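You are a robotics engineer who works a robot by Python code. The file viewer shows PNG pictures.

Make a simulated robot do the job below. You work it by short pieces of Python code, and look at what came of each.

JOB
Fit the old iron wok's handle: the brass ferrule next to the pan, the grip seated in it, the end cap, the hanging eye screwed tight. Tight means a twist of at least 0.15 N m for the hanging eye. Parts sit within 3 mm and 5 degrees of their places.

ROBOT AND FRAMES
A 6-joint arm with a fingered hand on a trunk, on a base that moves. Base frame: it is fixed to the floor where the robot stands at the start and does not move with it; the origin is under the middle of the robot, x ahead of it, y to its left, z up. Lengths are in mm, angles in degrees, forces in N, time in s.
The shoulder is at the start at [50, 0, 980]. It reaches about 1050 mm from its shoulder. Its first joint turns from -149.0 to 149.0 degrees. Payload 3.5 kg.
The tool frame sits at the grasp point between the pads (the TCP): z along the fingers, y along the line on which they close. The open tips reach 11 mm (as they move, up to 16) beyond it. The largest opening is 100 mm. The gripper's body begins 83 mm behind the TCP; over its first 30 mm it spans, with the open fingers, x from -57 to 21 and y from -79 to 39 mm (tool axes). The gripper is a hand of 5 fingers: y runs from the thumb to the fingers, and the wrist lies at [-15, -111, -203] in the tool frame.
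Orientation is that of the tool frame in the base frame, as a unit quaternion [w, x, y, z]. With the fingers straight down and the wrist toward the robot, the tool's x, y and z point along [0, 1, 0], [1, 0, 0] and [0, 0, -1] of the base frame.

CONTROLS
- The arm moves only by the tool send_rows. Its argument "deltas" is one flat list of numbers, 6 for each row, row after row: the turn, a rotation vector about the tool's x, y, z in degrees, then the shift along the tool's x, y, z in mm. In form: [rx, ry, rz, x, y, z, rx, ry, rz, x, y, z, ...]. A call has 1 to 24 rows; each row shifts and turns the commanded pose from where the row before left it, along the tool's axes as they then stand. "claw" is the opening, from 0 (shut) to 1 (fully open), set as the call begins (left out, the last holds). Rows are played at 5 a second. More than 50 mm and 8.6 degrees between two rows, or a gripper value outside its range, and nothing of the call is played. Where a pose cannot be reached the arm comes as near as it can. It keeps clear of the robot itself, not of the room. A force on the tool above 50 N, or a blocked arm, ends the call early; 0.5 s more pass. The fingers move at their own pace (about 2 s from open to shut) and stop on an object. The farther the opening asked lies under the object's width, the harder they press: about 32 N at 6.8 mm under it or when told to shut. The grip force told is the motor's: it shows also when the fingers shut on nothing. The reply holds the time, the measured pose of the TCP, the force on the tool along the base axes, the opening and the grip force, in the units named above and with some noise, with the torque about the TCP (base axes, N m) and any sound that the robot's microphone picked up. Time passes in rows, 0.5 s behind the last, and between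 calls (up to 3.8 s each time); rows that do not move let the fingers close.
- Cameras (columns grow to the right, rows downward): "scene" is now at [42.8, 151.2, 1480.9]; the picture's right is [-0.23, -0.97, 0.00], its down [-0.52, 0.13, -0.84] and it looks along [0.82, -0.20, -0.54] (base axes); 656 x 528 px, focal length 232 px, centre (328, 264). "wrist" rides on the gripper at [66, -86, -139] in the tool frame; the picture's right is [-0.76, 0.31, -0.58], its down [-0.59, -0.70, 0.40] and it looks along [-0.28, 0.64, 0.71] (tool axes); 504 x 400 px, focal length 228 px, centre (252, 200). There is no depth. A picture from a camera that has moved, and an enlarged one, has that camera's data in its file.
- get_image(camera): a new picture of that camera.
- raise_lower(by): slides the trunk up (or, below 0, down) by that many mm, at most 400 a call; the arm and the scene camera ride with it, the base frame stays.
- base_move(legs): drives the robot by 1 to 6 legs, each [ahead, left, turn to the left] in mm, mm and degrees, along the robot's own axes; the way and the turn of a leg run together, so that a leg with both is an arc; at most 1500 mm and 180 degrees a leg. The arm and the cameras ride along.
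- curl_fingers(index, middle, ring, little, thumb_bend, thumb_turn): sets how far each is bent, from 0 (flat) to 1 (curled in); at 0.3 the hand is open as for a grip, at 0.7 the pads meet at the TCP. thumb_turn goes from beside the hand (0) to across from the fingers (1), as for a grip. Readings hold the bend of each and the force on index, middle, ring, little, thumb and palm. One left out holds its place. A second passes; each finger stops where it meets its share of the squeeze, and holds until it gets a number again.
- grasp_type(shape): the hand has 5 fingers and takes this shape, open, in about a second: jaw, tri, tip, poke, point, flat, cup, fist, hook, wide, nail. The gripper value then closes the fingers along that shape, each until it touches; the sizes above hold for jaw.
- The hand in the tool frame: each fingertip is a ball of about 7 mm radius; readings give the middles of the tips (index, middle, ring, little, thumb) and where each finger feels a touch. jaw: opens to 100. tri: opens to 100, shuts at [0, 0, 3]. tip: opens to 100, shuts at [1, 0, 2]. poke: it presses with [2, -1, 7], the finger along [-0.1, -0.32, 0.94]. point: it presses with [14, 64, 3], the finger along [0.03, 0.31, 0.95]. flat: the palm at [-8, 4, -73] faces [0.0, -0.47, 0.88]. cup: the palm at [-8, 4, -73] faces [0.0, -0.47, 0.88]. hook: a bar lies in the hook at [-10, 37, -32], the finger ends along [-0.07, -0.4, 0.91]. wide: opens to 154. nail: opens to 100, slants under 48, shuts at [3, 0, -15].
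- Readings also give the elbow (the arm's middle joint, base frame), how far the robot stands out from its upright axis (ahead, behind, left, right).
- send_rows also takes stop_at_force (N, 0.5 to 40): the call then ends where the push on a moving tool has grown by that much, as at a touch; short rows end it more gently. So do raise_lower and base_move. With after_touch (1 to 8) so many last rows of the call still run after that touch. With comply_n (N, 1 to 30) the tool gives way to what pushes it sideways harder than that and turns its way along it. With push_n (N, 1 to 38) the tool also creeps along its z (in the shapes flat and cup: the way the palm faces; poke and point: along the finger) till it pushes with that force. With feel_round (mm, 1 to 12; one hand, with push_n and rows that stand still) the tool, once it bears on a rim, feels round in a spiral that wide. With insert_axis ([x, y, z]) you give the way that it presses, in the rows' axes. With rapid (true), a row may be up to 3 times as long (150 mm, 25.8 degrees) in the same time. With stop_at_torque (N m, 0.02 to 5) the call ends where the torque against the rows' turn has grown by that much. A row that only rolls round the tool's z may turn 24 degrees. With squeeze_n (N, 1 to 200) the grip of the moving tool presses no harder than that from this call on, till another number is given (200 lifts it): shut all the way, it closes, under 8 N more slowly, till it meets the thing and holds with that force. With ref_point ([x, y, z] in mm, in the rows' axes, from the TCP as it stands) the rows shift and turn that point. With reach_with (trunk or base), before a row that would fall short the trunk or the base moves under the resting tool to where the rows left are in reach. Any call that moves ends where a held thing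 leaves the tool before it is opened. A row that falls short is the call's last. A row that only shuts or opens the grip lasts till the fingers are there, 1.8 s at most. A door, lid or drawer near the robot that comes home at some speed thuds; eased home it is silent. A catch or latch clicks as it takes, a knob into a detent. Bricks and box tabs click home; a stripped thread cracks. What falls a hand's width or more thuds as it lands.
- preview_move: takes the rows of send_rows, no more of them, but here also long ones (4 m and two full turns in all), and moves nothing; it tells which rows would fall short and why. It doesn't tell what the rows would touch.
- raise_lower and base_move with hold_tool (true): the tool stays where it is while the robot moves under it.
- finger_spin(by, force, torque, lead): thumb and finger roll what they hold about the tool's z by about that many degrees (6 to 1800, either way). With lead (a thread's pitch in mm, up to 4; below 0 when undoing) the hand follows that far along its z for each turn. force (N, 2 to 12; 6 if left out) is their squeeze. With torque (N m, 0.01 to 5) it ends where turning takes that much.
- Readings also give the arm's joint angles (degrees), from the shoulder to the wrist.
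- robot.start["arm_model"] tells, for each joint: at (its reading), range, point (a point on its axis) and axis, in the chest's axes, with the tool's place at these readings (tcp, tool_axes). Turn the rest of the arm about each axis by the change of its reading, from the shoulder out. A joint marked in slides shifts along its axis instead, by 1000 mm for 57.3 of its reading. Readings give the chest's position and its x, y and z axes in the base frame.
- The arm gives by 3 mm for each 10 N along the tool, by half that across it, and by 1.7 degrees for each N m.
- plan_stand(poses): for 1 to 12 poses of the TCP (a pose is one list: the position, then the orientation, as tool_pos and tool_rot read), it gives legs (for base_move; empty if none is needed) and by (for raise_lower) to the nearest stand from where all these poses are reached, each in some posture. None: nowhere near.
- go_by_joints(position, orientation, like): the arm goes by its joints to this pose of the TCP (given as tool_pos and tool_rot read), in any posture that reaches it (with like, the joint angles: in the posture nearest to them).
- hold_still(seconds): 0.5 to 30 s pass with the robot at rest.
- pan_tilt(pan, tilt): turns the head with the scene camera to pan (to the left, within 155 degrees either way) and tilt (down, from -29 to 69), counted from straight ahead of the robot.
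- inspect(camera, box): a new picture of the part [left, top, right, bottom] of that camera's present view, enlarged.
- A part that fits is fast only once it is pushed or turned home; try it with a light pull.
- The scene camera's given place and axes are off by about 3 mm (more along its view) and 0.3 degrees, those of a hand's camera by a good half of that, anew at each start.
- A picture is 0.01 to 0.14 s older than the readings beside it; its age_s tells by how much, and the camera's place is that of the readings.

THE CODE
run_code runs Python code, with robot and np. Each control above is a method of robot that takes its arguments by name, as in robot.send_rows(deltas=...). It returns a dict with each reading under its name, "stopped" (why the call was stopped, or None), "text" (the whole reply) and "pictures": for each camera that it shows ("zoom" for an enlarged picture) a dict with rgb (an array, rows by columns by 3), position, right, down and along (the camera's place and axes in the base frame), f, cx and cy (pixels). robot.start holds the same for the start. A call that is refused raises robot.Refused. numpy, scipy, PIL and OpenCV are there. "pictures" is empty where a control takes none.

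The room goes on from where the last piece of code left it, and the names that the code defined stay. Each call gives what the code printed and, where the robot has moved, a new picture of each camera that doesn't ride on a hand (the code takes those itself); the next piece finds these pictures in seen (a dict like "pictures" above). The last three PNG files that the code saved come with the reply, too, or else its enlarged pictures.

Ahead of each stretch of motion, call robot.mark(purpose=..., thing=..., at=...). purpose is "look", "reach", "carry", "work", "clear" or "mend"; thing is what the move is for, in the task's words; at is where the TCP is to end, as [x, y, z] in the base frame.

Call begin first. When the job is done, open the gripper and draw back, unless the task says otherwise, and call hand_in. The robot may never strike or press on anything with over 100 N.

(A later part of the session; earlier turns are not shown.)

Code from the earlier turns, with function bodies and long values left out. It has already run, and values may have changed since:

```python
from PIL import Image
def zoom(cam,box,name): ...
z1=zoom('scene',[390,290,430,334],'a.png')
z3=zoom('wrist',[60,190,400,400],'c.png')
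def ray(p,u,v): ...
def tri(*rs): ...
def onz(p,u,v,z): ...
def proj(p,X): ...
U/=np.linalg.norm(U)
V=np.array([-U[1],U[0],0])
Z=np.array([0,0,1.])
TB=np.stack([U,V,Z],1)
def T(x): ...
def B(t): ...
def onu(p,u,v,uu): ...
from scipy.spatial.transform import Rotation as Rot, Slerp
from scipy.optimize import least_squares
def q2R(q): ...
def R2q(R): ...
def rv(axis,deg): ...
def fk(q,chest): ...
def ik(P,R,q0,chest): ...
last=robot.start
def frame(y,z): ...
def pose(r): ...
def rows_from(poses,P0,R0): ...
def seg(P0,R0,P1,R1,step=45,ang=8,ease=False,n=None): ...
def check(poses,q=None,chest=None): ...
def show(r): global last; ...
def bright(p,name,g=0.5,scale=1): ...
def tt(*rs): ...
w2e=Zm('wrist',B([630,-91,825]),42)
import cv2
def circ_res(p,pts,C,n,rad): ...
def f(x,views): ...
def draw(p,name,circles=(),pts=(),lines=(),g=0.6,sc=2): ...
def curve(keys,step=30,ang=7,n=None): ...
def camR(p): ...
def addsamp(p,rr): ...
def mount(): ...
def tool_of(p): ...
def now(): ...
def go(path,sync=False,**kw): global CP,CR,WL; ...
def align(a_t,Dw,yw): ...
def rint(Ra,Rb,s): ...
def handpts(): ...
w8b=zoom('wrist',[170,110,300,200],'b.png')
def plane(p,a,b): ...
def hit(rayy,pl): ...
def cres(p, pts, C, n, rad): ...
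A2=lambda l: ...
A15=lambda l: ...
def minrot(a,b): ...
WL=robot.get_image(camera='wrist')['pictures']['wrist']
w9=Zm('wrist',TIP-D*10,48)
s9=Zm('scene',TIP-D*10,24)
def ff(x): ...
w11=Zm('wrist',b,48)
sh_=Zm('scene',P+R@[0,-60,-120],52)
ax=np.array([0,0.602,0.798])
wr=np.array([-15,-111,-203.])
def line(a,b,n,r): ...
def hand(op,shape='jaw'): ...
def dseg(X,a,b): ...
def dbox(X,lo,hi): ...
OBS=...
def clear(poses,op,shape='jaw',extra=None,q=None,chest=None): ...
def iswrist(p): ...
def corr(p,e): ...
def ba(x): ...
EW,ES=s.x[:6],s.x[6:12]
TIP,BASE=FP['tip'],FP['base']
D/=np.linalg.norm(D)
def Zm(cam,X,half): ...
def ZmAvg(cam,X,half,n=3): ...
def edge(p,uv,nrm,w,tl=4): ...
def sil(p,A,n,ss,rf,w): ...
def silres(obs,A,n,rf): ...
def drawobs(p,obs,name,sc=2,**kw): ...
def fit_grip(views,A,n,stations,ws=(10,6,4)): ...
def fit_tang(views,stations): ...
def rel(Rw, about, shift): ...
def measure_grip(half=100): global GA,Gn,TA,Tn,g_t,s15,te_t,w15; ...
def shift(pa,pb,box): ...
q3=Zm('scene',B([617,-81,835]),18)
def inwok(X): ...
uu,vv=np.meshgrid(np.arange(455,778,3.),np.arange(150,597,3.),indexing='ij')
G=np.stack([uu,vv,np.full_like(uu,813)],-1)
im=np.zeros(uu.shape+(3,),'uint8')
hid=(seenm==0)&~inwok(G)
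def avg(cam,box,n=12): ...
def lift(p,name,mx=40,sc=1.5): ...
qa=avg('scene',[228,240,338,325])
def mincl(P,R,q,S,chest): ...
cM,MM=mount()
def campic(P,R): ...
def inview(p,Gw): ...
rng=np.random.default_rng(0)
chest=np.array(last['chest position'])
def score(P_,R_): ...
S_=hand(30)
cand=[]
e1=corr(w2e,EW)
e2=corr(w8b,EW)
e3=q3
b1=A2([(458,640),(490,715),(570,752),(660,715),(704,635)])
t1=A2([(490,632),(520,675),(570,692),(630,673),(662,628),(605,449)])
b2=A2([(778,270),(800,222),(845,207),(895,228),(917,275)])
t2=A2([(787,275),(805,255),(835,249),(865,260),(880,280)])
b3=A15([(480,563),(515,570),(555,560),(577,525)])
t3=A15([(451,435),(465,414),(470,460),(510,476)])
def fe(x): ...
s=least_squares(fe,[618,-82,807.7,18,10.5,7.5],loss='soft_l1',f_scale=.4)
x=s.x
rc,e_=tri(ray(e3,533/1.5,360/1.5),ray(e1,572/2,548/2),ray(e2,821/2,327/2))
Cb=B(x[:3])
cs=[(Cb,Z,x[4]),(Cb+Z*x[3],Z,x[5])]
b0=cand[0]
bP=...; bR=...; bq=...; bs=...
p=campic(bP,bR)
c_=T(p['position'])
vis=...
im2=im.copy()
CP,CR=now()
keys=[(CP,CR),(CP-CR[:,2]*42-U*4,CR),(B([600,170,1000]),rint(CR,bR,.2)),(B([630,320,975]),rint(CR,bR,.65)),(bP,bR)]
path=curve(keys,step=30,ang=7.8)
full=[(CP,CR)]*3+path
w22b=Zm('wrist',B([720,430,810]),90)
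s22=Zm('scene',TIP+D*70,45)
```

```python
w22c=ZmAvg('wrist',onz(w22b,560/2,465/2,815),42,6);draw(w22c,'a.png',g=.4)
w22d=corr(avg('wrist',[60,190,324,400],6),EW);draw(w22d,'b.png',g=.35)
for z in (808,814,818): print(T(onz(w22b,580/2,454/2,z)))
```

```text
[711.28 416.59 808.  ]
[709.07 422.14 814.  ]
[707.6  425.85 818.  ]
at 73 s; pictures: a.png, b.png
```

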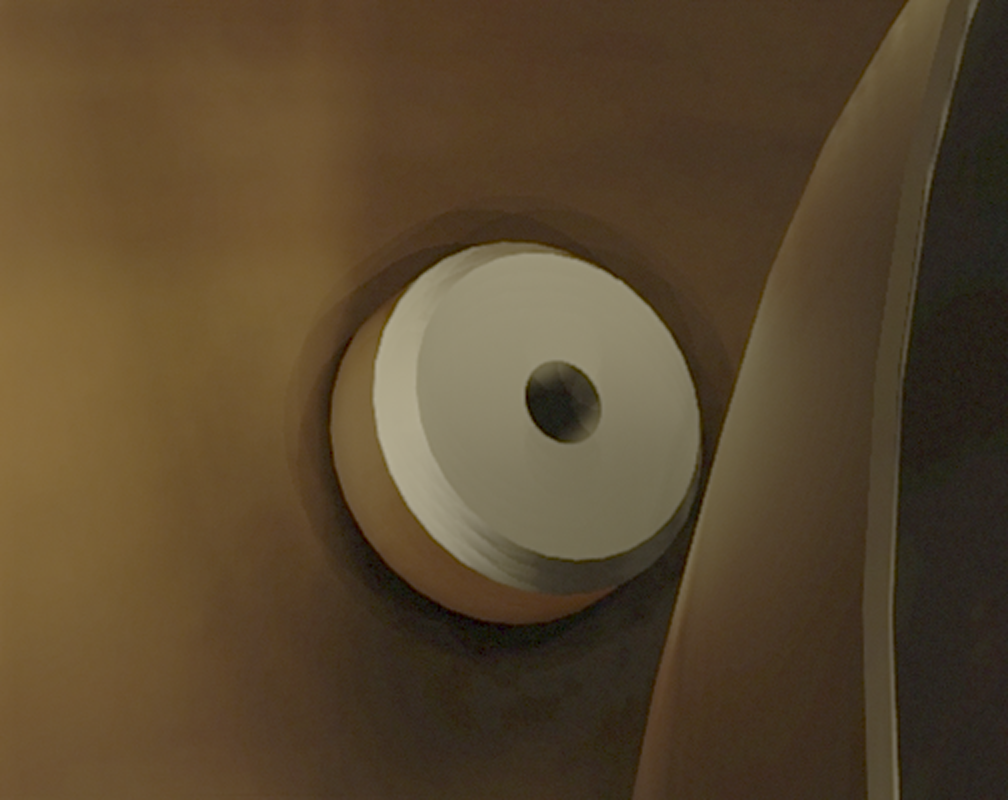

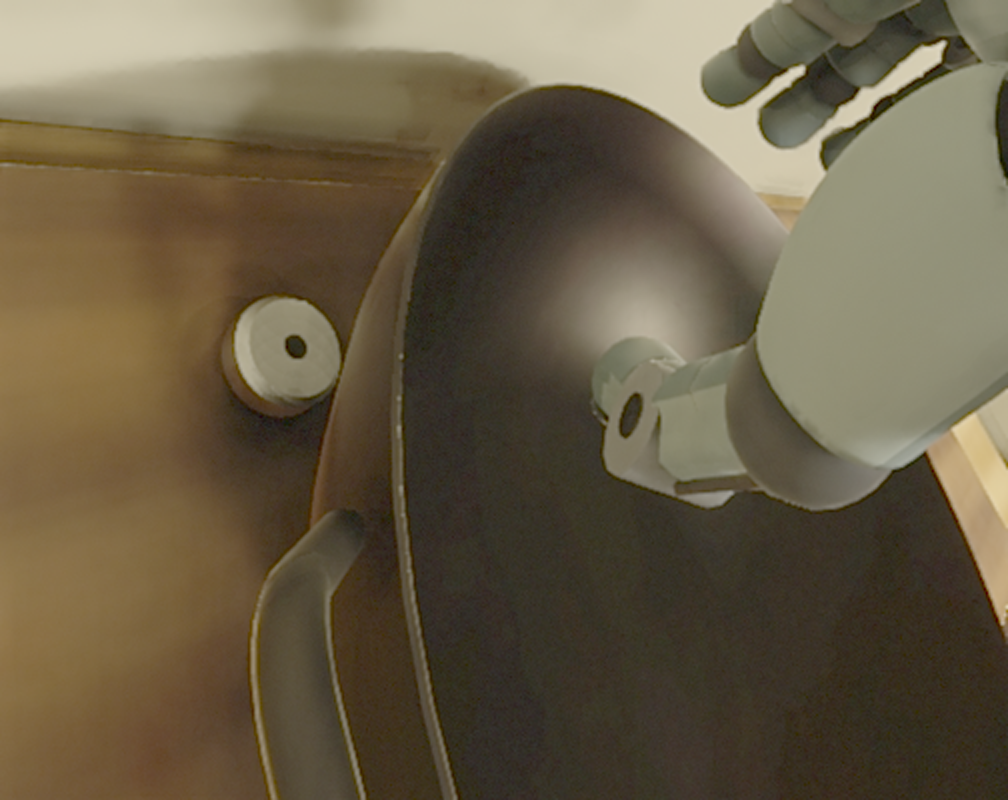

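```python
ct=A2([(417,380),(440,300),(520,252),(640,298),(700,440),(670,520),(590,560),(480,515)]);cm=A2([(374,390),(400,297),(500,242),(410,510),(480,575),(555,595)]);cb=A2([(331,420),(345,350),(360,525),(440,603),(520,625),(590,605)]);ch=A2([(525,398),(556,361),(601,408),(572,443)])
def fc(x):
    Cb=B([x[0],x[1],807.7])
    return np.r_[cres(w22c,cb,Cb,Z,x[2]),cres(w22c,cm,Cb+Z*x[3],Z,x[2]),cres(w22c,ct,Cb+Z*x[4],Z,x[5]),cres(w22c,ch,Cb+Z*x[4],Z,x[6])]
s=least_squares(fc,[708,425,15,6,9,13,3.3]);CAP=s.x;print(CAP,np.abs(s.fun).max())
rimw=A2([(402,350),(415,250),(460,140),(560,85),(680,130),(780,225),(398,480),(420,660),(445,790),(975,560)])
s22w=corr(avg('scene',[228,240,338,325],2),ES)
rims=A15([(84,410),(140,280),(330,175),(550,142),(760,183),(858,310),(810,440),(660,533),(420,583),(200,545)])
s=least_squares(lambda x:np.r_[cres(corr(qa,ES),rims,B(x[:3]),Z,x[3]),cres(w22d,rimw,B(x[:3]),Z,x[3])],[611,355,890,140]);WK=s.x;print(WK,np.abs(s.fun).max())
print('cap from wok centre',np.hypot(CAP[0]-WK[0],CAP[1]-WK[1]),np.degrees(np.arctan2(CAP[1]-WK[1],CAP[0]-WK[0])))
# bowl profile from the silhouette
for p,pts in ((w22d,A2([(418,200),(385,255),(355,320),(335,390),(320,455),(311,520)])),(corr(qa,ES),A15([(200,582),(300,630),(450,650),(600,622),(750,530),(810,450)]))):
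    for u,v in pts:
        o,d=ray(p,u,v);o,d=T(o),T(d);out=[]
        for z in (815,825,835,845,860,875):
            X=o+d*(z-o[2])/d[2];out.append(round(np.hypot(X[0]-WK[0],X[1]-WK[1])))
        print(out)
qa_=corr(qa,ES);W0c=corr(z3,EW)
print('helper root',tt(ray(w22d,345/2,527/2),ray(qa_,152/1.5,272/1.5)))
print('helper corner far',tt(ray(w22d,295/2,595/2),ray(qa_,75/1.5,252/1.5),ray(W0c,452/2,338/2)))
print('helper corner near',tt(ray(qa_,14/1.5,340/1.5),ray(W0c,380/2,402/2)))
```

```text
[708.71 422.75  15.44   4.95   7.13  13.33   3.58] 0.1887776063585762
[611.36 350.47 891.82 139.67] 1.434030647862784
cap from wok centre 121.25234565150929 36.59202808319518
[143, 138, 135, 133, 133, 136]
[126, 125, 125, 126, 130, 136]
[114, 116, 119, 122, 129, 138]
[106, 110, 115, 120, 129, 139]
[101, 107, 113, 119, 130, 141]
[98, 105, 112, 119, 130, 142]
[116, 118, 120, 124, 131, 141]
[99, 106, 113, 120, 133, 147]
[89, 99, 110, 120, 136, 152]
[88, 98, 109, 119, 135, 151]
[100, 104, 110, 117, 128, 141]
[120, 119, 119, 121, 126, 133]
helper root (array([652.28, 490.82, 885.72]), array([2.21, 2.21]))
helper corner far (array([643.68, 513.31, 899.64]), array([3.7 , 3.4 , 1.82]))
helper corner near (array([582.55, 514.62, 898.91]), array([0.49, 0.49]))
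at 73 s; pictures: 347_zoom.png, 348_zoom.png
```

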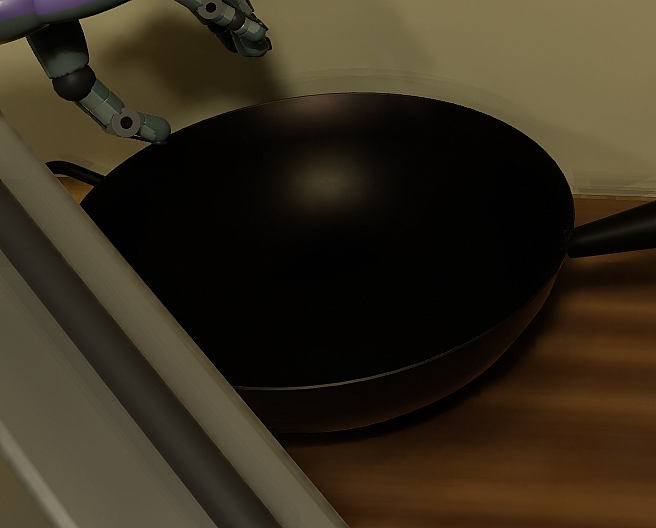

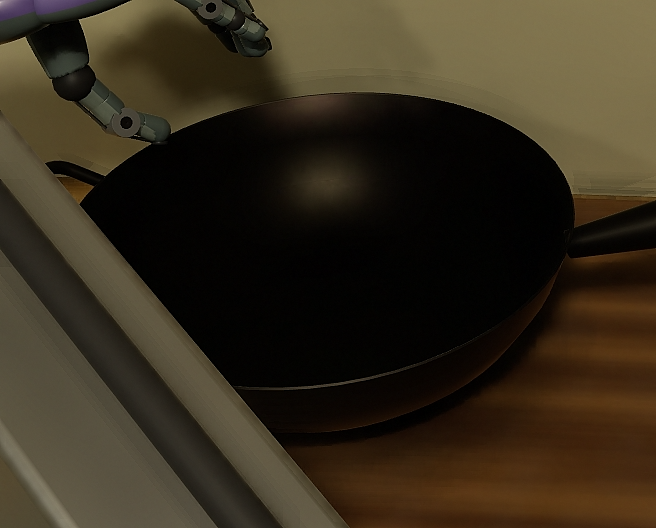

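```python
PROF=np.array([(0,808),(76,808),(89,815),(99,825),(109,835),(117,845),(126,860),(133,875),(141,892),(0,892)],float)
def dwok(X):
    Q=np.stack([np.hypot(X[:,0]-WK[0],X[:,1]-WK[1]),X[:,2]],1)
    d=np.min([dseg(Q,PROF[i],PROF[i+1]) for i in range(len(PROF)-1)],0)
    ins=(Q[:,1]<892)&(Q[:,1]>808)&(Q[:,0]<np.interp(Q[:,1],PROF[1:-1,1],PROF[1:-1,0]))
    return np.where(ins,-d,d)
HP=np.array([(654,484,883),(646,514,900),(578,514,900),(569,484,883)],float)
OBS['wok']=dwok; OBS['helper']=lambda X:np.min([dseg(X,HP[i],HP[i+1]) for i in range(3)],0)-6
OBS['wall']=lambda X:778-X[:,0]
_hand=hand
def hand(op,shape='jaw'):
    if shape=='point':
        S=_hand(20,'tip')[8:]
        return np.r_[np.array(line([14,63,-3],[12,46,-40],5,8)+line([12,46,-40],[10,26,-78],4,11)),np.delete(S,[24,25,26],0),[[5,-14,-14,10],[2,-25,-28,10]]]
    if shape=='nail':
        S=_hand(op,'tip');S[0,2]=-9;S[0,3]=7;S[1,2]=-16;S[32,2]=-9;S[32,3]=7;S[33,2]=-22;return S
    return _hand(op,shape)
print(_hand(41,'tip')[30:36])
def clr(P,R,q,S,chest,skip=()):
    X=(P+S[:,:3]@R.T)@TB; rad=S[:,3]
    _,_,pts=fk(q,chest); W_=pts[5]; fa=(W_-pts[1])/np.linalg.norm(W_-pts[1]); j6=np.cross(fa,R@ax);j6/=np.linalg.norm(j6)
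    E=np.array([list(W_+j6*s)+[40] for s in (-25,0,25)]+[list(W_-fa*s)+[50] for s in (60,110,160,220,280)])
    X=np.r_[X,E[:,:3]@TB];rad=np.r_[rad,E[:,3]]
    return {k_:(f_(X)-rad)[(2 if k_=='board' else 0):].min() for k_,f_ in OBS.items() if k_ not in skip}
def fast(P,R,S,chest):
    W_=P+R@wr;sh=chest+[50,0,0];L_=np.linalg.norm(W_-sh);fa=(W_-sh)/L_;j6=np.cross(fa,R@ax);ang=np.degrees(np.arccos(fa@(R@ax)));j6/=np.linalg.norm(j6)
    E=np.array([list(W_+j6*s)+[40] for s in (-25,0,25)]+[list(W_-fa*s)+[50] for s in (60,110,160,220,280)])
    X=np.r_[P+S[:,:3]@R.T,E[:,:3]]@TB;rad=np.r_[S[:,3],E[:,3]]
    c={k_:(OBS[k_](X)-rad).min() for k_ in ('wok','helper','wall','ledge')};c['board']=(OBS['board'](X)-rad)[2:].min()
    return c,L_,ang
Sp=hand(0,'point');ft=np.array([14,63,-3.])
for shiftv in (0,120,250):
    ch_=chest+V*shiftv;res=[]
    for yaw in range(-100,-19,8):
        for tilt in range(0,56,6):
            for lean in range(-30,41,8):
                R_=rv(Z,yaw)@rv(V,-tilt)@rv(U,-lean)@frame(U,-Z);m=1e9;Lm=0
                for tp in ([709,424,821.5],[716,465,821.5]):
                    c,L_,ang=fast(B(tp)-R_@ft,R_,Sp,ch_);m=min(m,min(c.values()),(805-L_)*1,(110-ang)*2);Lm=max(Lm,L_)
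                res.append((round(m,1),yaw,tilt,lean,round(Lm)))
    res.sort(reverse=True);print(shiftv,res[:5])
```

```text
[[-44.    24.   -62.33  11.  ]
 [-44.    26.   -78.    11.  ]
 [  0.   -27.5    3.    10.  ]
 [  0.   -33.5  -18.    10.  ]
 [  0.   -33.5  -18.    10.  ]
 [  0.   -37.62 -33.    10.  ]]
0 [(np.float64(-15.0), -76, 36, -30, 811), (np.float64(-20.4), -76, 30, -30, 810), (np.float64(-21.5), -68, 42, -14, 827), (np.float64(-21.9), -68, 36, -14, 826), (np.float64(-22.5), -60, 42, -6, 817)]
120 [(np.float64(-11.0), -100, 12, -30, 808), (np.float64(-13.1), -92, 24, -30, 786), (np.float64(-13.6), -100, 18, -30, 814), (np.float64(-13.7), -92, 24, -22, 808), (np.float64(-13.8), -92, 18, -22, 803)]
250 [(np.float64(-11.0), -92, 24, -22, 724), (np.float64(-11.0), -100, 18, -30, 730), (np.float64(-11.0), -100, 12, -30, 725), (np.float64(-11.1), -100, 18, -22, 752), (np.float64(-11.7), -92, 24, -14, 748)]
at 73 s; pictures: none, as the robot has not moved
```

```python
def detail(P,R,S):
    X=(P+S[:,:3]@R.T)@TB
    for k_ in ('wok','helper','wall','board'):
        d=OBS[k_](X)-S[:,3];
        if k_=='board': d[:2]=99
        i=d.argmin();print(' ',k_,round(d[i],1),S[i].round(),X[i].round())
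R_=rv(Z,-92)@rv(V,-24)@rv(U,22)@frame(U,-Z)
for tp in ([709,424,821.5],[716,465,821.5]): detail(B(tp)-R_@ft,R_,Sp)
def search(S,ft,tps,shiftv,n=5000,seed=0):
    rng=np.random.default_rng(seed);ch_=chest+V*shiftv
    def ev(a):
        R_=rv(Z,a[0])@rv(V,-a[1])@rv(U,-a[2])@frame(U,-Z);m=1e9
        for tp in tps:
            c,L_,ang=fast(B(tp)-R_@ft,R_,S,ch_);m=min(m,min(c.values()),(808-L_)*2,(112-ang)*3)
        return m
    A=np.stack([rng.uniform(-150,40,n),rng.uniform(-30,70,n),rng.uniform(-60,60,n)],1);sc=np.array([ev(a) for a in A]);out=[]
    for i in np.argsort(-sc)[:3]:
        a,b=A[i],sc[i]
        for j in range(250):
            a2=a+rng.normal(0,2.5,3);b2=ev(a2)
            if b2>b:a,b=a2,b2
        out.append((round(b,1),a.round(1)))
    return out
for sv in (0,150,300): print(sv,search(Sp,ft,[[711,427,821.5]],sv,2500))
```

```text
wok -3.7 [-38.  18. -90.  20.] [631. 493. 859.]
  helper -5.6 [-17.  18. -90.  20.] [650. 495. 866.]
  wall 44.6 [  69.  -94. -148.   20.] [713. 630. 899.]
  board -11.0 [-28.  20. -24.  11.] [664. 466. 807.]
  wok 34.0 [-38.  18. -90.  20.] [638. 534. 859.]
  helper 15.9 [-17.  18. -90.  20.] [657. 536. 866.]
  wall 37.6 [  69.  -94. -148.   20.] [720. 671. 899.]
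  board -11.0 [-28.  20. -24.  11.] [671. 507. 807.]
0 [(np.float64(-11.0), array([-89.1,  17. , -39.6])), (np.float64(-11.0), array([-90.9,  15.2, -44.7])), (np.float64(-11.0), array([-88.3,  19.3, -40.4]))]
150 [(np.float64(10.3), array([-141.6,  -62.5,  -85.3])), (np.float64(-7.6), array([-120.5,   -7.7,  -39.5])), (np.float64(-11.0), array([-115.3,   -6.2,  -59.7]))]
300 [(np.float64(13.1), array([-148.8,  -65.1,  -85.3])), (np.float64(12.3), array([-151.2,  -61.1,  -81. ])), (np.float64(-1.2), array([-140.7,  -20.8,  -43.4]))]
at 73 s; pictures: none, as the robot has not moved
```

```python
def sbox(X,lo,hi):
    q=np.maximum(np.array(lo)-X,X-np.array(hi));return np.linalg.norm(np.maximum(q,0),axis=1)+np.minimum(q.max(1),0)
OBS['board']=lambda X:np.minimum(sbox(X,[461,-172,0],[900,531,807.7]),sbox(X,[450,-315,0],[900,598,800]))
def search(S,ft,tps,shiftv,n=4000,seed=0,shiftu=0):
    rng=np.random.default_rng(seed);ch_=chest+V*shiftv+U*shiftu
    def ev(R_):
        m=1e9
        for tp in tps:
            c,L_,ang=fast(B(tp)-R_@ft,R_,S,ch_);m=min(m,min(c.values()),(808-L_)*1,(110-ang)*2)
        return m
    A=Rot.random(n*4,random_state=seed).as_matrix();A=A[(A[:,2,2]<0.1)&((A@wr)@U<20)][:n]
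    sc=np.array([ev(a) for a in A]);out=[]
    for i in np.argsort(-sc)[:4]:
        a,b=A[i],sc[i]
        for j in range(300):
            a2=Rot.from_rotvec(rng.normal(0,.05,3)).as_matrix()@a;b2=ev(a2)
            if b2>b:a,b=a2,b2
        out.append((b,a));c,L_,ang=fast(B(tps[0])-a@ft,a,S,ch_)
        print(shiftv,round(b,1),'x',T(a[:,0]),'y',T(a[:,1]),'z',T(a[:,2]),{k_:round(v_) for k_,v_ in c.items()},round(L_),round(ang))
    return out
Sk=np.r_[np.array([[2,-1,0,7],[3,3,-10,8]]),_hand(0,'tip')[2:32],[[-3,-20,-25,10],[0,-30,-35,10]],_hand(0,'tip')[36:]]
o_={}
for sv in (0,150,300): o_[sv]=search(Sp,ft,[[711,427,821.5]],sv,2500)
print('poke');ok_=search(Sk,np.array([2,-1,0.]),[[711,427,821.5]],200,2500)
```

```text
0 -1.8 x [-0.36 -0.75  0.56] y [-0.2  -0.52 -0.83] z [ 0.91 -0.41  0.04] {'wok': 1, 'helper': -2, 'wall': 49, 'ledge': 141, 'board': -2} 809 99
0 -9.1 x [-0.83 -0.42 -0.37] y [ 0.39  0.04 -0.92] z [ 0.4  -0.91  0.13] {'wok': -9, 'helper': -9, 'wall': 36, 'ledge': 154, 'board': 12} 816 103
0 -7.2 x [-0.85 -0.48 -0.21] y [ 0.07  0.28 -0.96] z [ 0.51 -0.83 -0.2 ] {'wok': -7, 'helper': -7, 'wall': 24, 'ledge': 59, 'board': 18} 815 101
0 -7.3 x [-0.86 -0.46 -0.23] y [ 0.11  0.26 -0.96] z [ 0.5  -0.85 -0.17] {'wok': -7, 'helper': -7, 'wall': 25, 'ledge': 67, 'board': 17} 814 101
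150 10.0 x [-0.69 -0.62  0.37] y [-0.23 -0.3  -0.93] z [ 0.69 -0.72  0.07] {'wok': 10, 'helper': 10, 'wall': 26, 'ledge': 142, 'board': 10} 765 104
150 10.5 x [-0.7  -0.61  0.36] y [-0.23 -0.28 -0.93] z [ 0.67 -0.74  0.05] {'wok': 11, 'helper': 11, 'wall': 24, 'ledge': 139, 'board': 12} 769 105
150 10.5 x [-0.7  -0.61  0.36] y [-0.21 -0.3  -0.93] z [ 0.68 -0.73  0.08] {'wok': 11, 'helper': 11, 'wall': 25, 'ledge': 144, 'board': 10} 766 104
150 10.4 x [-0.71 -0.61  0.36] y [-0.22 -0.29 -0.93] z [ 0.67 -0.74  0.07] {'wok': 10, 'helper': 11, 'wall': 24, 'ledge': 142, 'board': 11} 768 105
300 12.9 x [-0.74 -0.55  0.39] y [-0.31 -0.24 -0.92] z [ 0.6 -0.8  0. ] {'wok': 13, 'helper': 19, 'wall': 16, 'ledge': 131, 'board': 13} 715 103
300 13.2 x [-0.75 -0.54  0.39] y [-0.31 -0.23 -0.92] z [ 0.59 -0.81  0.  ] {'wok': 13, 'helper': 20, 'wall': 16, 'ledge': 131, 'board': 13} 717 103
300 13.0 x [-0.75 -0.53  0.39] y [-0.31 -0.24 -0.92] z [ 0.58 -0.81  0.01] {'wok': 13, 'helper': 21, 'wall': 15, 'ledge': 133, 'board': 13} 718 103
300 13.0 x [-0.74 -0.54  0.39] y [-0.32 -0.23 -0.92] z [ 0.59 -0.81 -0.  ] {'wok': 13, 'helper': 19, 'wall': 16, 'ledge': 129, 'board': 13} 717 103
poke
200 0.4 x [-0.11  0.33 -0.94] y [ 0.96 -0.21 -0.19] z [-0.26 -0.92 -0.29] {'wok': 3, 'helper': 0, 'wall': 1, 'ledge': 189, 'board': 1} 745 103
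200 0.8 x [-0.19  0.31 -0.93] y [ 0.97 -0.06 -0.22] z [-0.12 -0.95 -0.29] {'wok': 1, 'helper': 1, 'wall': 10, 'ledge': 182, 'board': 1} 717 96
200 -0.0 x [-0.38  0.45 -0.81] y [ 0.91  0.04 -0.4 ] z [-0.15 -0.89 -0.43] {'wok': 0, 'helper': 0, 'wall': 1, 'ledge': 128, 'board': 0} 722 96
200 -0.1 x [-0.38  0.46 -0.8 ] y [ 0.91  0.04 -0.41] z [-0.16 -0.89 -0.43] {'wok': 0, 'helper': 0, 'wall': 0, 'ledge': 127, 'board': 0} 725 97
at 73 s; pictures: none, as the robot has not moved
```

```python
def overlay(p,P,R,S,name,sc=1.5):
    draw(p,name,sc=sc,g=.55);im=np.array(Image.open(name))
    for s_ in S:
        X=P+R@s_[:3];dep=(X-p['position'])@p['along']
        if dep<20: continue
        u,v=proj(p,X)*sc;cv2.circle(im,(int(u),int(v)),int(s_[3]*p['f']/dep*sc),(0,255,0),1)
    Image.fromarray(im).save(name)
P,R=now();sA=Zm('scene',P+R@[0,-20,-70],42);overlay(sA,P,R,hand(55),'a.png')
Pq,Rq=tool_of(w11);overlay(corr(sh_,ES),Pq,Rq,hand(24,'tip'),'b.png')
Pq,Rq=tool_of(w9);overlay(corr(s9,ES),Pq,Rq,hand(24,'tip'),'c.png')
print(last['fingertips'],last['bend'])
```

```text
[[6.7, 33.5, 4.2], [-10.6, 34.0, 3.5], [-27.5, 33.8, 0.4], [-43.6, 36.2, -12.6], [-0.3, -36.0, 2.6]] [0.48, 0.48, 0.48, 0.48, 0.47, 1.0]
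at 73 s; pictures: a.png, b.png, c.png
```

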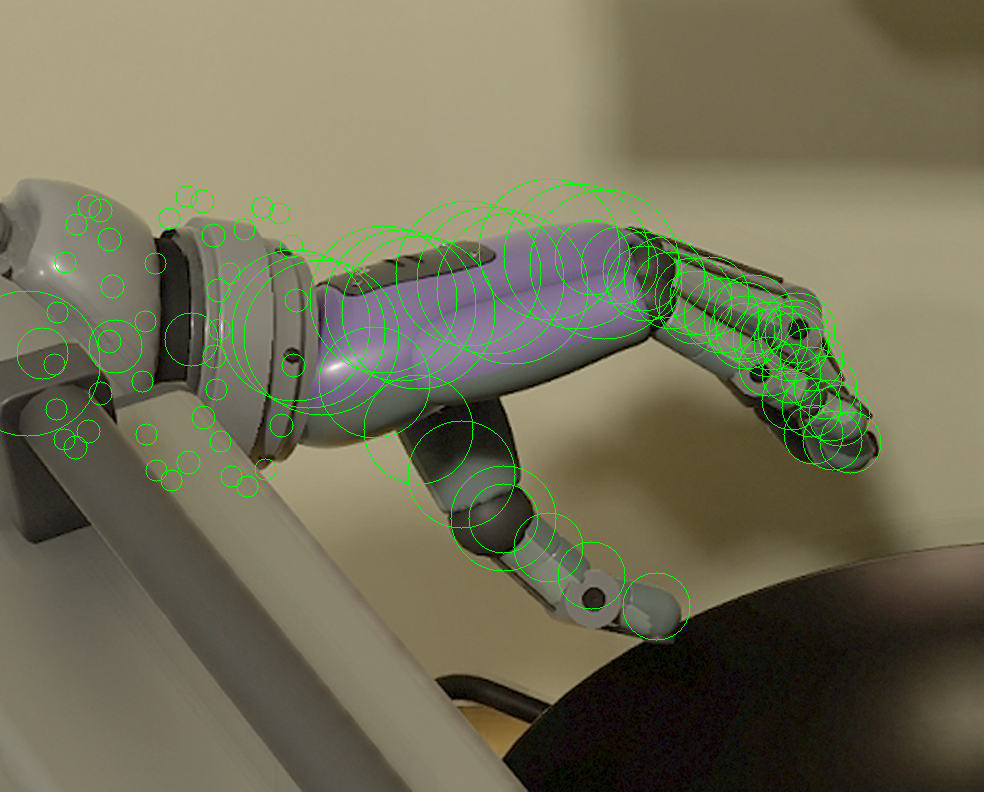

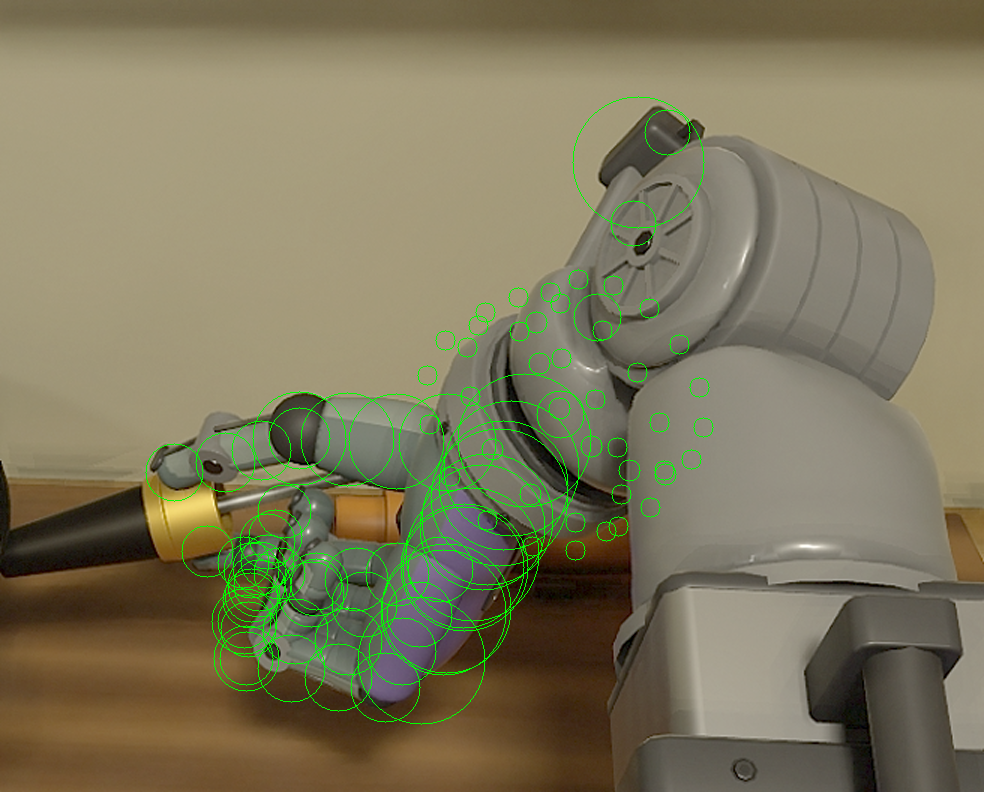

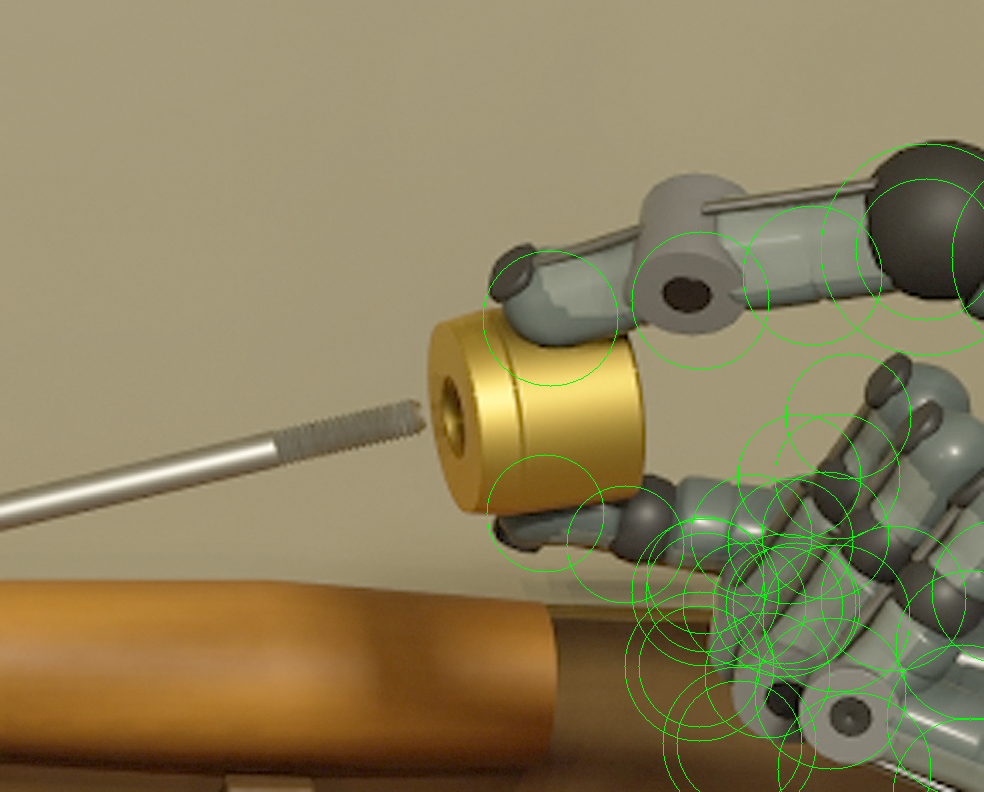

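```python
BT=np.array([0,.3,.48,.6,.7,.87,1.0])
TIPYZ=np.array([(100,-24),(56,1),(33.5,4),(17,4),(7,2),(-8,-25),(-16,-52)],float)
PIPYZ=np.array([(63,-55),(51,-43),(42,-37),(35,-35),(31,-34),(22,-34),(14,-37)],float)
def finger(i,b,tip=None):
    xk=(12,-9,-29,-47)[i];xt=(6,-11,-27.5,-43)[i];dz=(0,0,-3,-14)[i]
    t=np.array([xt]+[np.interp(b,BT,TIPYZ[:,j]) for j in (0,1)]);t[2]+=dz
    if tip is not None: t=np.array(tip,float)
    p=np.array([(xk+t[0])/2]+[np.interp(b,BT,PIPYZ[:,j]) for j in (0,1)]);p[2]+=dz*.6
    k_=np.array([xk,25,-80+dz*.3]);m=(t+p)/2;d=t-p;m=m+np.array([0,d[2],-d[1]])/np.linalg.norm(d[1:])*(2+5*b)*.8
    return [list(t)+[7],list((t+m)/2)+[7.5],list(m)+[8],list((m+p)/2)+[8]]+line(p,k_,5,9.5)
def thumb(t,ip=None):
    t=np.array(t,float);h=-t[1];ip=np.array([0,-h-9,-17]) if ip is None else np.array(ip,float);mc=np.array([0,-h*.45-31,-50])
    return [list(t)+[7],list((t+ip)/2)+[8],list(ip)+[10]]+line(ip,mc,3,9)[1:]+line(mc,[-3,-40,-100],5,13.5)
def body():
    S=[]
    for xx in (10,-8,-26,-44): S+=line([xx,22,-84],[xx*.62-7,-44,-120],7,13.5)
    for l,rad in ((72,33),(90,33),(50,29)):
        for t in np.linspace(0,2*np.pi,18,endpoint=False): S.append(list(wr+ax*l+rad*(np.cos(t)*np.array([1,0,0])+np.sin(t)*np.array([0,.798,-.602])))+[3])
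    cam=np.array([66,-86,-139.]);al=np.array([-0.28,0.64,0.71])
    return S+[list(cam-al*12)+[19]]+line(cam-al*20,wr+ax*75,5,7)
def H(kind,op=41,b=.25):
    cur=finger(1,.9)+finger(2,.92)+finger(3,.92)
    if kind=='nail': f0=finger(0,.66,[2,op/2+5,-8]);th=thumb([1,-op/2-5,-8],[0,-op/2-21,-21]);return np.array(f0[:1]+th[:1]+f0[1:]+th[1:]+cur+body())
    if kind=='tip': f0=finger(0,.7-op*.004,[1,op/2+7,4]);th=thumb([0,-op/2-7,3]);return np.array(f0[:1]+th[:1]+f0[1:]+th[1:]+cur+body())
    if kind=='point': return np.array(finger(0,b,[14,63,-3] if b==.25 else None)+thumb([8,-12,-22],[5,-32,-28])+cur+body())
    if kind=='hook': return np.array(finger(1,b)+finger(0,b)+finger(2,b)+finger(3,b)+line([48,15,-62],[30,-15,-85],4,10)+line([30,-15,-85],[5,-40,-105],3,14)+body())
    if kind=='jaw': bb=.7-op*.004;return np.array(finger(0,bb)+finger(1,bb)+finger(2,bb)+finger(3,bb)+thumb([0,-op/2-7,3])+body())
P,R=now();overlay(sA,P,R,H('jaw',55),'a.png');Pq,Rq=tool_of(w11);overlay(corr(sh_,ES),Pq,Rq,H('tip',24),'b.png')
def pinch_search(capuv,dw=(0,0),maxlean=15,shiftv=0):
    S=H('nail');best=[];ch_=chest+V*shiftv;d3=np.array([dw[0],dw[1],0])
    for yaw in range(-100,41,5):
        for lean in range(-maxlean,maxlean+1,5):
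            R_=rv(Z,yaw)@rv(U,-lean)@frame(U,-Z);P_=B([capuv[0],capuv[1],815])-R_@[1.5,0,-8]
            c,L_,ang=fast(P_,R_,S,ch_);X=(P_+S[:,:3]@R_.T)@TB-d3
            c['wok']=(dwok(X)-S[:,3]).min();c['helper']=(OBS['helper'](X)-S[:,3]).min();cb=c.pop('board')
            if cb>-1.5: best.append((round(min(c.values())),yaw,lean,round(L_),round(ang),{k_:round(v_) for k_,v_ in c.items() if k_!='ledge'}))
    best.sort(key=lambda b:-b[0]);return best[0]
for ml in (0,10,20):
    print('lean',ml)
    for cu in ((715,500),(725,510),(735,510)): print(' dragged',cu,pinch_search(cu,maxlean=ml))
for ml in (10,20,30):
    print('lean',ml)
    for dw in ((-45,0),(-35,-30),(-75,0),(-60,-60)): print(' wok moved',dw,pinch_search((709,423),dw,ml))
```

```text
lean 0
 dragged (715, 500) (1, 5, 0, 744, 73, {'wok': 1, 'helper': 3, 'wall': 22})
 dragged (725, 510) (11, 5, 0, 758, 73, {'wok': 11, 'helper': 15, 'wall': 12})
 dragged (735, 510) (4, -35, 0, 820, 93, {'wok': 5, 'helper': 17, 'wall': 4})
lean 10
 dragged (715, 500) (9, -5, 10, 778, 83, {'wok': 9, 'helper': 9, 'wall': 20})
 dragged (725, 510) (12, 5, 5, 767, 76, {'wok': 18, 'helper': 12, 'wall': 12})
 dragged (735, 510) (4, -55, 5, 875, 108, {'wok': 4, 'helper': 34, 'wall': 5})
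lean 20
 dragged (715, 500) (14, -25, 20, 843, 101, {'wok': 14, 'helper': 26, 'wall': 15})
 dragged (725, 510) (12, 5, 5, 767, 76, {'wok': 18, 'helper': 12, 'wall': 12})
 dragged (735, 510) (4, -55, 5, 875, 108, {'wok': 4, 'helper': 34, 'wall': 5})
lean 10
 wok moved (-45, 0) (-9, -25, 10, 759, 93, {'wok': -9, 'helper': 41, 'wall': 26})
 wok moved (-35, -30) (-2, -10, 10, 733, 85, {'wok': -2, 'helper': 27, 'wall': 26})
 wok moved (-75, 0) (17, -25, 10, 759, 93, {'wok': 17, 'helper': 62, 'wall': 26})
 wok moved (-60, -60) (27, 0, 10, 718, 80, {'wok': 27, 'helper': 37, 'wall': 27})
lean 20
 wok moved (-45, 0) (-4, -15, 20, 767, 93, {'wok': -4, 'helper': 36, 'wall': 24})
 wok moved (-35, -30) (3, -5, 20, 747, 87, {'wok': 3, 'helper': 20, 'wall': 26})
 wok moved (-75, 0) (21, -20, 20, 777, 96, {'wok': 21, 'helper': 60, 'wall': 23})
 wok moved (-60, -60) (28, 5, 20, 728, 81, {'wok': 30, 'helper': 32, 'wall': 28})
lean 30
 wok moved (-45, 0) (1, -10, 30, 778, 95, {'wok': 1, 'helper': 28, 'wall': 24})
 wok moved (-35, -30) (8, 0, 30, 755, 88, {'wok': 8, 'helper': 11, 'wall': 27})
 wok moved (-75, 0) (24, -10, 30, 778, 95, {'wok': 24, 'helper': 51, 'wall': 24})
 wok moved (-60, -60) (28, 5, 20, 728, 81, {'wok': 30, 'helper': 32, 'wall': 28})
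at 73 s; pictures: a.png, b.png
```

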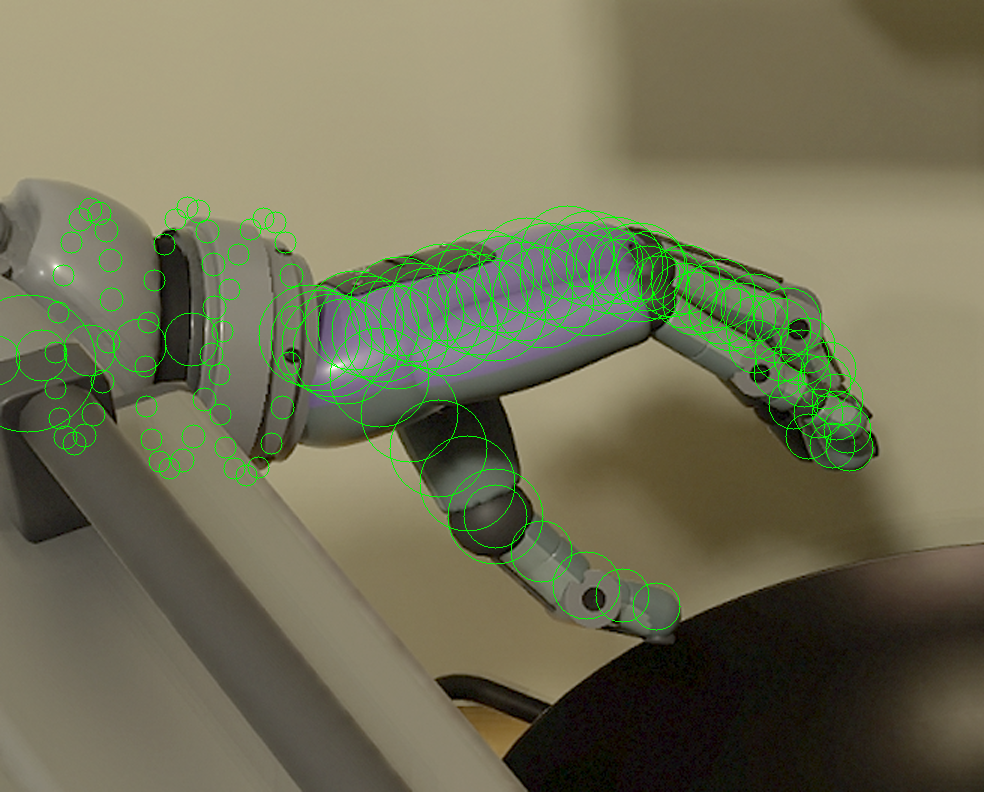

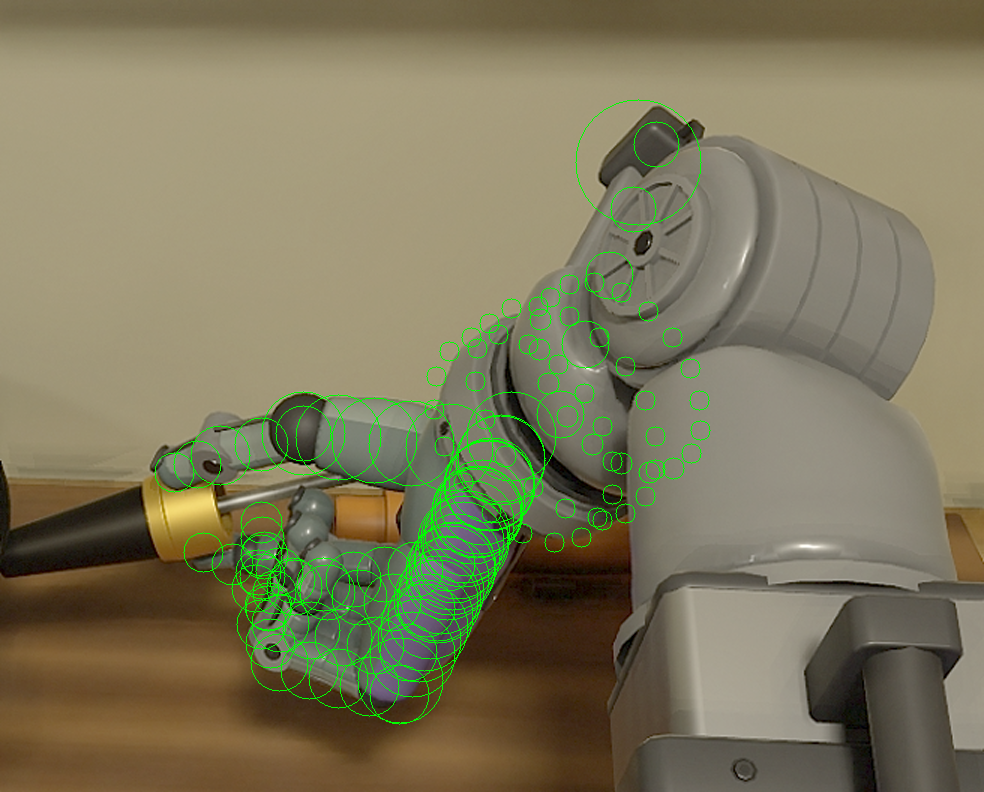

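```python
_body=body
def body():
    S=_body()
    for xx in (8,-10,-28,-44): S+=line([xx,8,-84],[xx*.62-7,-50,-108],6,12.5)
    return S
def search2(S,fti,tps,shiftv,R0=None,n=1500,seed=0,sig=.5):
    rng=np.random.default_rng(seed);ch_=chest+V*shiftv;ft=S[fti,:3]
    def ev(R_):
        m=1e9
        for tp in tps:
            c,L_,ang=fast(B(tp)-R_@ft,R_,S,ch_);c['board']+=3;m=min(m,min(c.values()),(808-L_)*1,(110-ang)*2)
        return m
    if R0 is None: A=Rot.random(n*4,random_state=seed).as_matrix();A=A[(A[:,2,2]<0.1)&((A@wr)@U<20)][:n]
    else: A=Rot.from_rotvec(rng.normal(0,sig,(n,3))).as_matrix()@R0
    sc=np.array([ev(a) for a in A]);out=[]
    for i in np.argsort(-sc)[:2]:
        a,b=A[i],sc[i]
        for j in range(250):
            a2=Rot.from_rotvec(rng.normal(0,.04,3)).as_matrix()@a;b2=ev(a2)
            if b2>b:a,b=a2,b2
        out.append((b,a));c,L_,ang=fast(B(tps[0])-a@ft,a,S,ch_)
        print(shiftv,round(b,1),'x',T(a[:,0]),'y',T(a[:,1]),'z',T(a[:,2]),{k_:round(v_) for k_,v_ in c.items()},round(L_),round(ang))
    return out
tp0=[713.5,426.5,821.5]
Rh=rv(Z,37)@rv(V,20)@frame(U,-Z)
for b_ in (.5,.6,.7):
    print('hook',b_);search2(H('hook',b=b_),0,[tp0],0,Rh,500,sig=.35)
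for b_ in (0.05,.25,.45):
    print('point',b_)
    for sv in (0,200): search2(H('point',b=b_),0,[tp0],sv)
```

```text
hook 0.5
0 4.8 x [-0.37  0.89 -0.28] y [ 0.88  0.23 -0.42] z [-0.3  -0.4  -0.86] {'wok': 5, 'helper': 18, 'wall': 19, 'ledge': 5, 'board': 2} 793 99
0 3.9 x [-0.44  0.9   0.02] y [ 0.81  0.41 -0.42] z [-0.38 -0.17 -0.91] {'wok': 4, 'helper': 31, 'wall': 10, 'ledge': 4, 'board': 7} 777 96
hook 0.6
0 6.8 x [-0.41  0.9  -0.17] y [ 0.86  0.32 -0.39] z [-0.3  -0.3  -0.91] {'wok': 7, 'helper': 29, 'wall': 7, 'ledge': 9, 'board': 4} 787 95
0 6.6 x [-0.41  0.89 -0.19] y [ 0.86  0.31 -0.4 ] z [-0.3  -0.33 -0.9 ] {'wok': 7, 'helper': 28, 'wall': 7, 'ledge': 8, 'board': 4} 791 96
hook 0.7
0 5.3 x [-0.45  0.85 -0.26] y [ 0.87  0.35 -0.35] z [-0.21 -0.39 -0.9 ] {'wok': 5, 'helper': 22, 'wall': 5, 'ledge': 18, 'board': 2} 784 92
0 5.2 x [-0.46  0.85 -0.27] y [ 0.87  0.35 -0.35] z [-0.2 -0.4 -0.9] {'wok': 5, 'helper': 22, 'wall': 6, 'ledge': 18, 'board': 2} 785 92
point 0.05
0 1.6 x [-0.16 -0.58  0.79] y [-0.11 -0.79 -0.6 ] z [ 0.98 -0.18  0.07] {'wok': 2, 'helper': 2, 'wall': 49, 'ledge': 155, 'board': -1} 806 93
0 1.5 x [-0.16 -0.59  0.79] y [-0.09 -0.79 -0.61] z [ 0.98 -0.17  0.08] {'wok': 2, 'helper': 2, 'wall': 50, 'ledge': 156, 'board': -2} 803 92
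200 14.7 x [-0.77 -0.48  0.43] y [-0.12 -0.55 -0.82] z [ 0.63 -0.68  0.37] {'wok': 15, 'helper': 22, 'wall': 21, 'ledge': 183, 'board': 12} 752 103
200 14.8 x [-0.75 -0.48  0.45] y [-0.13 -0.56 -0.82] z [ 0.64 -0.68  0.36] {'wok': 15, 'helper': 23, 'wall': 21, 'ledge': 182, 'board': 12} 752 103
point 0.25
0 -11.5 x [-0.93 -0.17 -0.34] y [ 0.23  0.44 -0.87] z [ 0.3  -0.88 -0.36] {'wok': -12, 'helper': 11, 'wall': 23, 'ledge': 22, 'board': 16} 818 103
0 -6.2 x [-0.85 -0.48 -0.23] y [ 0.14  0.23 -0.96] z [ 0.51 -0.85 -0.13] {'wok': -6, 'helper': -5, 'wall': 32, 'ledge': 78, 'board': 11} 814 101
200 11.8 x [-0.68 -0.63  0.38] y [-0.31 -0.23 -0.92] z [ 0.67 -0.74 -0.04] {'wok': 12, 'helper': 12, 'wall': 24, 'ledge': 119, 'board': 9} 750 104
200 11.7 x [-0.69 -0.63  0.37] y [-0.3  -0.21 -0.93] z [ 0.66 -0.75 -0.05] {'wok': 12, 'helper': 12, 'wall': 24, 'ledge': 119, 'board': 9} 750 104
point 0.45
0 -5.3 x [-0.54 -0.74  0.39] y [-0.2  -0.34 -0.92] z [ 0.82 -0.58  0.03] {'wok': 1, 'helper': -5, 'wall': 58, 'ledge': 154, 'board': -8} 811 102
0 -13.1 x [-0.7  -0.71  0.05] y [-0.3   0.23 -0.93] z [ 0.65 -0.66 -0.37] {'wok': -13, 'helper': -13, 'wall': 40, 'ledge': 47, 'board': 7} 819 103
200 5.8 x [-0.66 -0.63  0.42] y [-0.4  -0.19 -0.9 ] z [ 0.64 -0.76 -0.12] {'wok': 8, 'helper': 7, 'wall': 39, 'ledge': 124, 'board': 3} 744 107
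200 6.0 x [-0.65 -0.63  0.43] y [-0.39 -0.2  -0.9 ] z [ 0.65 -0.75 -0.12] {'wok': 8, 'helper': 7, 'wall': 40, 'ledge': 125, 'board': 3} 742 107
at 73 s; pictures: none, as the robot has not moved
```

```python
BODY=body()
def hookS(bs,ci):
    F=[finger(i,b) for i,b in enumerate(bs)]
    S=F[ci]+sum([F[i] for i in range(4) if i!=ci],[])
    return np.array(S+line([48,15,-62],[30,-15,-85],4,10)+line([30,-15,-85],[5,-40,-105],3,14)+BODY)
def evh(a,ci,pr=False):
    R_=rv(Z,a[0])@rv(V,a[1])@rv(U,-a[2])@frame(U,-Z);S=hookS(np.clip(a[3:7],0,1),ci)
    c,L_,ang=fast(B(tp0)-R_@S[0,:3],R_,S,chest)
    if pr: print({k_:round(v_,1) for k_,v_ in c.items()},round(L_),round(ang))
    return min(c['wok']+2,c['helper'],c['wall'],c['ledge'],c['board']+6,805-L_,(110-ang)*2)
rng=np.random.default_rng(1);sol={}
for ci in (0,1,2):
    a=np.array([25,22,8,.6,.6,.6,.6]);b=evh(a,ci)
    for j in range(2500):
        a2=a+rng.normal(0,1,7)*[3,2,3,.03,.03,.03,.03]*rng.choice([.3,1,2]);b2=evh(a2,ci)
        if b2>b:a,b=a2,b2
    print(ci,round(b,1),a);evh(a,ci,True);sol[ci]=a
```

```text
0 10.0 [ 3.92 15.7  30.23  0.61  0.59  0.41  0.47]
{'wok': np.float64(8.0), 'helper': np.float64(23.7), 'wall': np.float64(10.0), 'ledge': np.float64(24.7), 'board': np.float64(14.3)} 795 98
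1 11.1 [16.59 21.95 22.66  0.7   0.63  0.6   0.58]
{'wok': np.float64(9.1), 'helper': np.float64(18.9), 'wall': np.float64(11.8), 'ledge': np.float64(17.0), 'board': np.float64(5.4)} 794 96
2 9.1 [30.73 27.16  6.14  0.64  0.64  0.6   0.64]
{'wok': np.float64(7.2), 'helper': np.float64(19.7), 'wall': np.float64(9.3), 'ledge': np.float64(11.7), 'board': np.float64(3.1)} 796 97
at 73 s; pictures: none, as the robot has not moved
```

```python
robot.mark(purpose='reach',thing='end cap',at=list(B([705,435,826])))
r=show(robot.curl_fingers(index=0.6,middle=0.6,ring=0.5,little=0.5,thumb_bend=0.35,thumb_turn=0.0))
print(r['fingertips'],r['bend'],r['finger forces'])
P,R=now();sA=Zm('scene',P+R@[0,-20,-70],42);overlay(sA,P,R,hookS([.6,.6,.5,.5],0)[:43],'a.png')
W23=corr(robot.get_image(camera='wrist')['pictures']['wrist'],EW);overlay(W23,P,R,hookS([.6,.6,.5,.5],0)[:43],'b.png',2)
```

```text
t 74.5 stop None T [676.29 434.38 939.4 ] F(T) [ 0.46 -0.49 -0.5 ] tq [0.0, -0.04, -0.01] w 61.9 ff 0.1 q [-31.5, 107.0, 0.0, 18.1, -70.5, -106.5, 64.2]
  | mean force: [0.05, -0.09, -0.1]
[[6.2, 20.4, 4.4], [-10.8, 20.0, 4.3], [-27.8, 33.1, 0.4], [-42.0, 34.0, -13.0], [28.1, -54.6, 0.5]] [0.6, 0.6, 0.5, 0.51, 0.3, 0.9] [0.0, 0.1, 0.0, 0.0, 0.0, 0.0]
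at 74 s; pictures: scene, a.png, b.png
```

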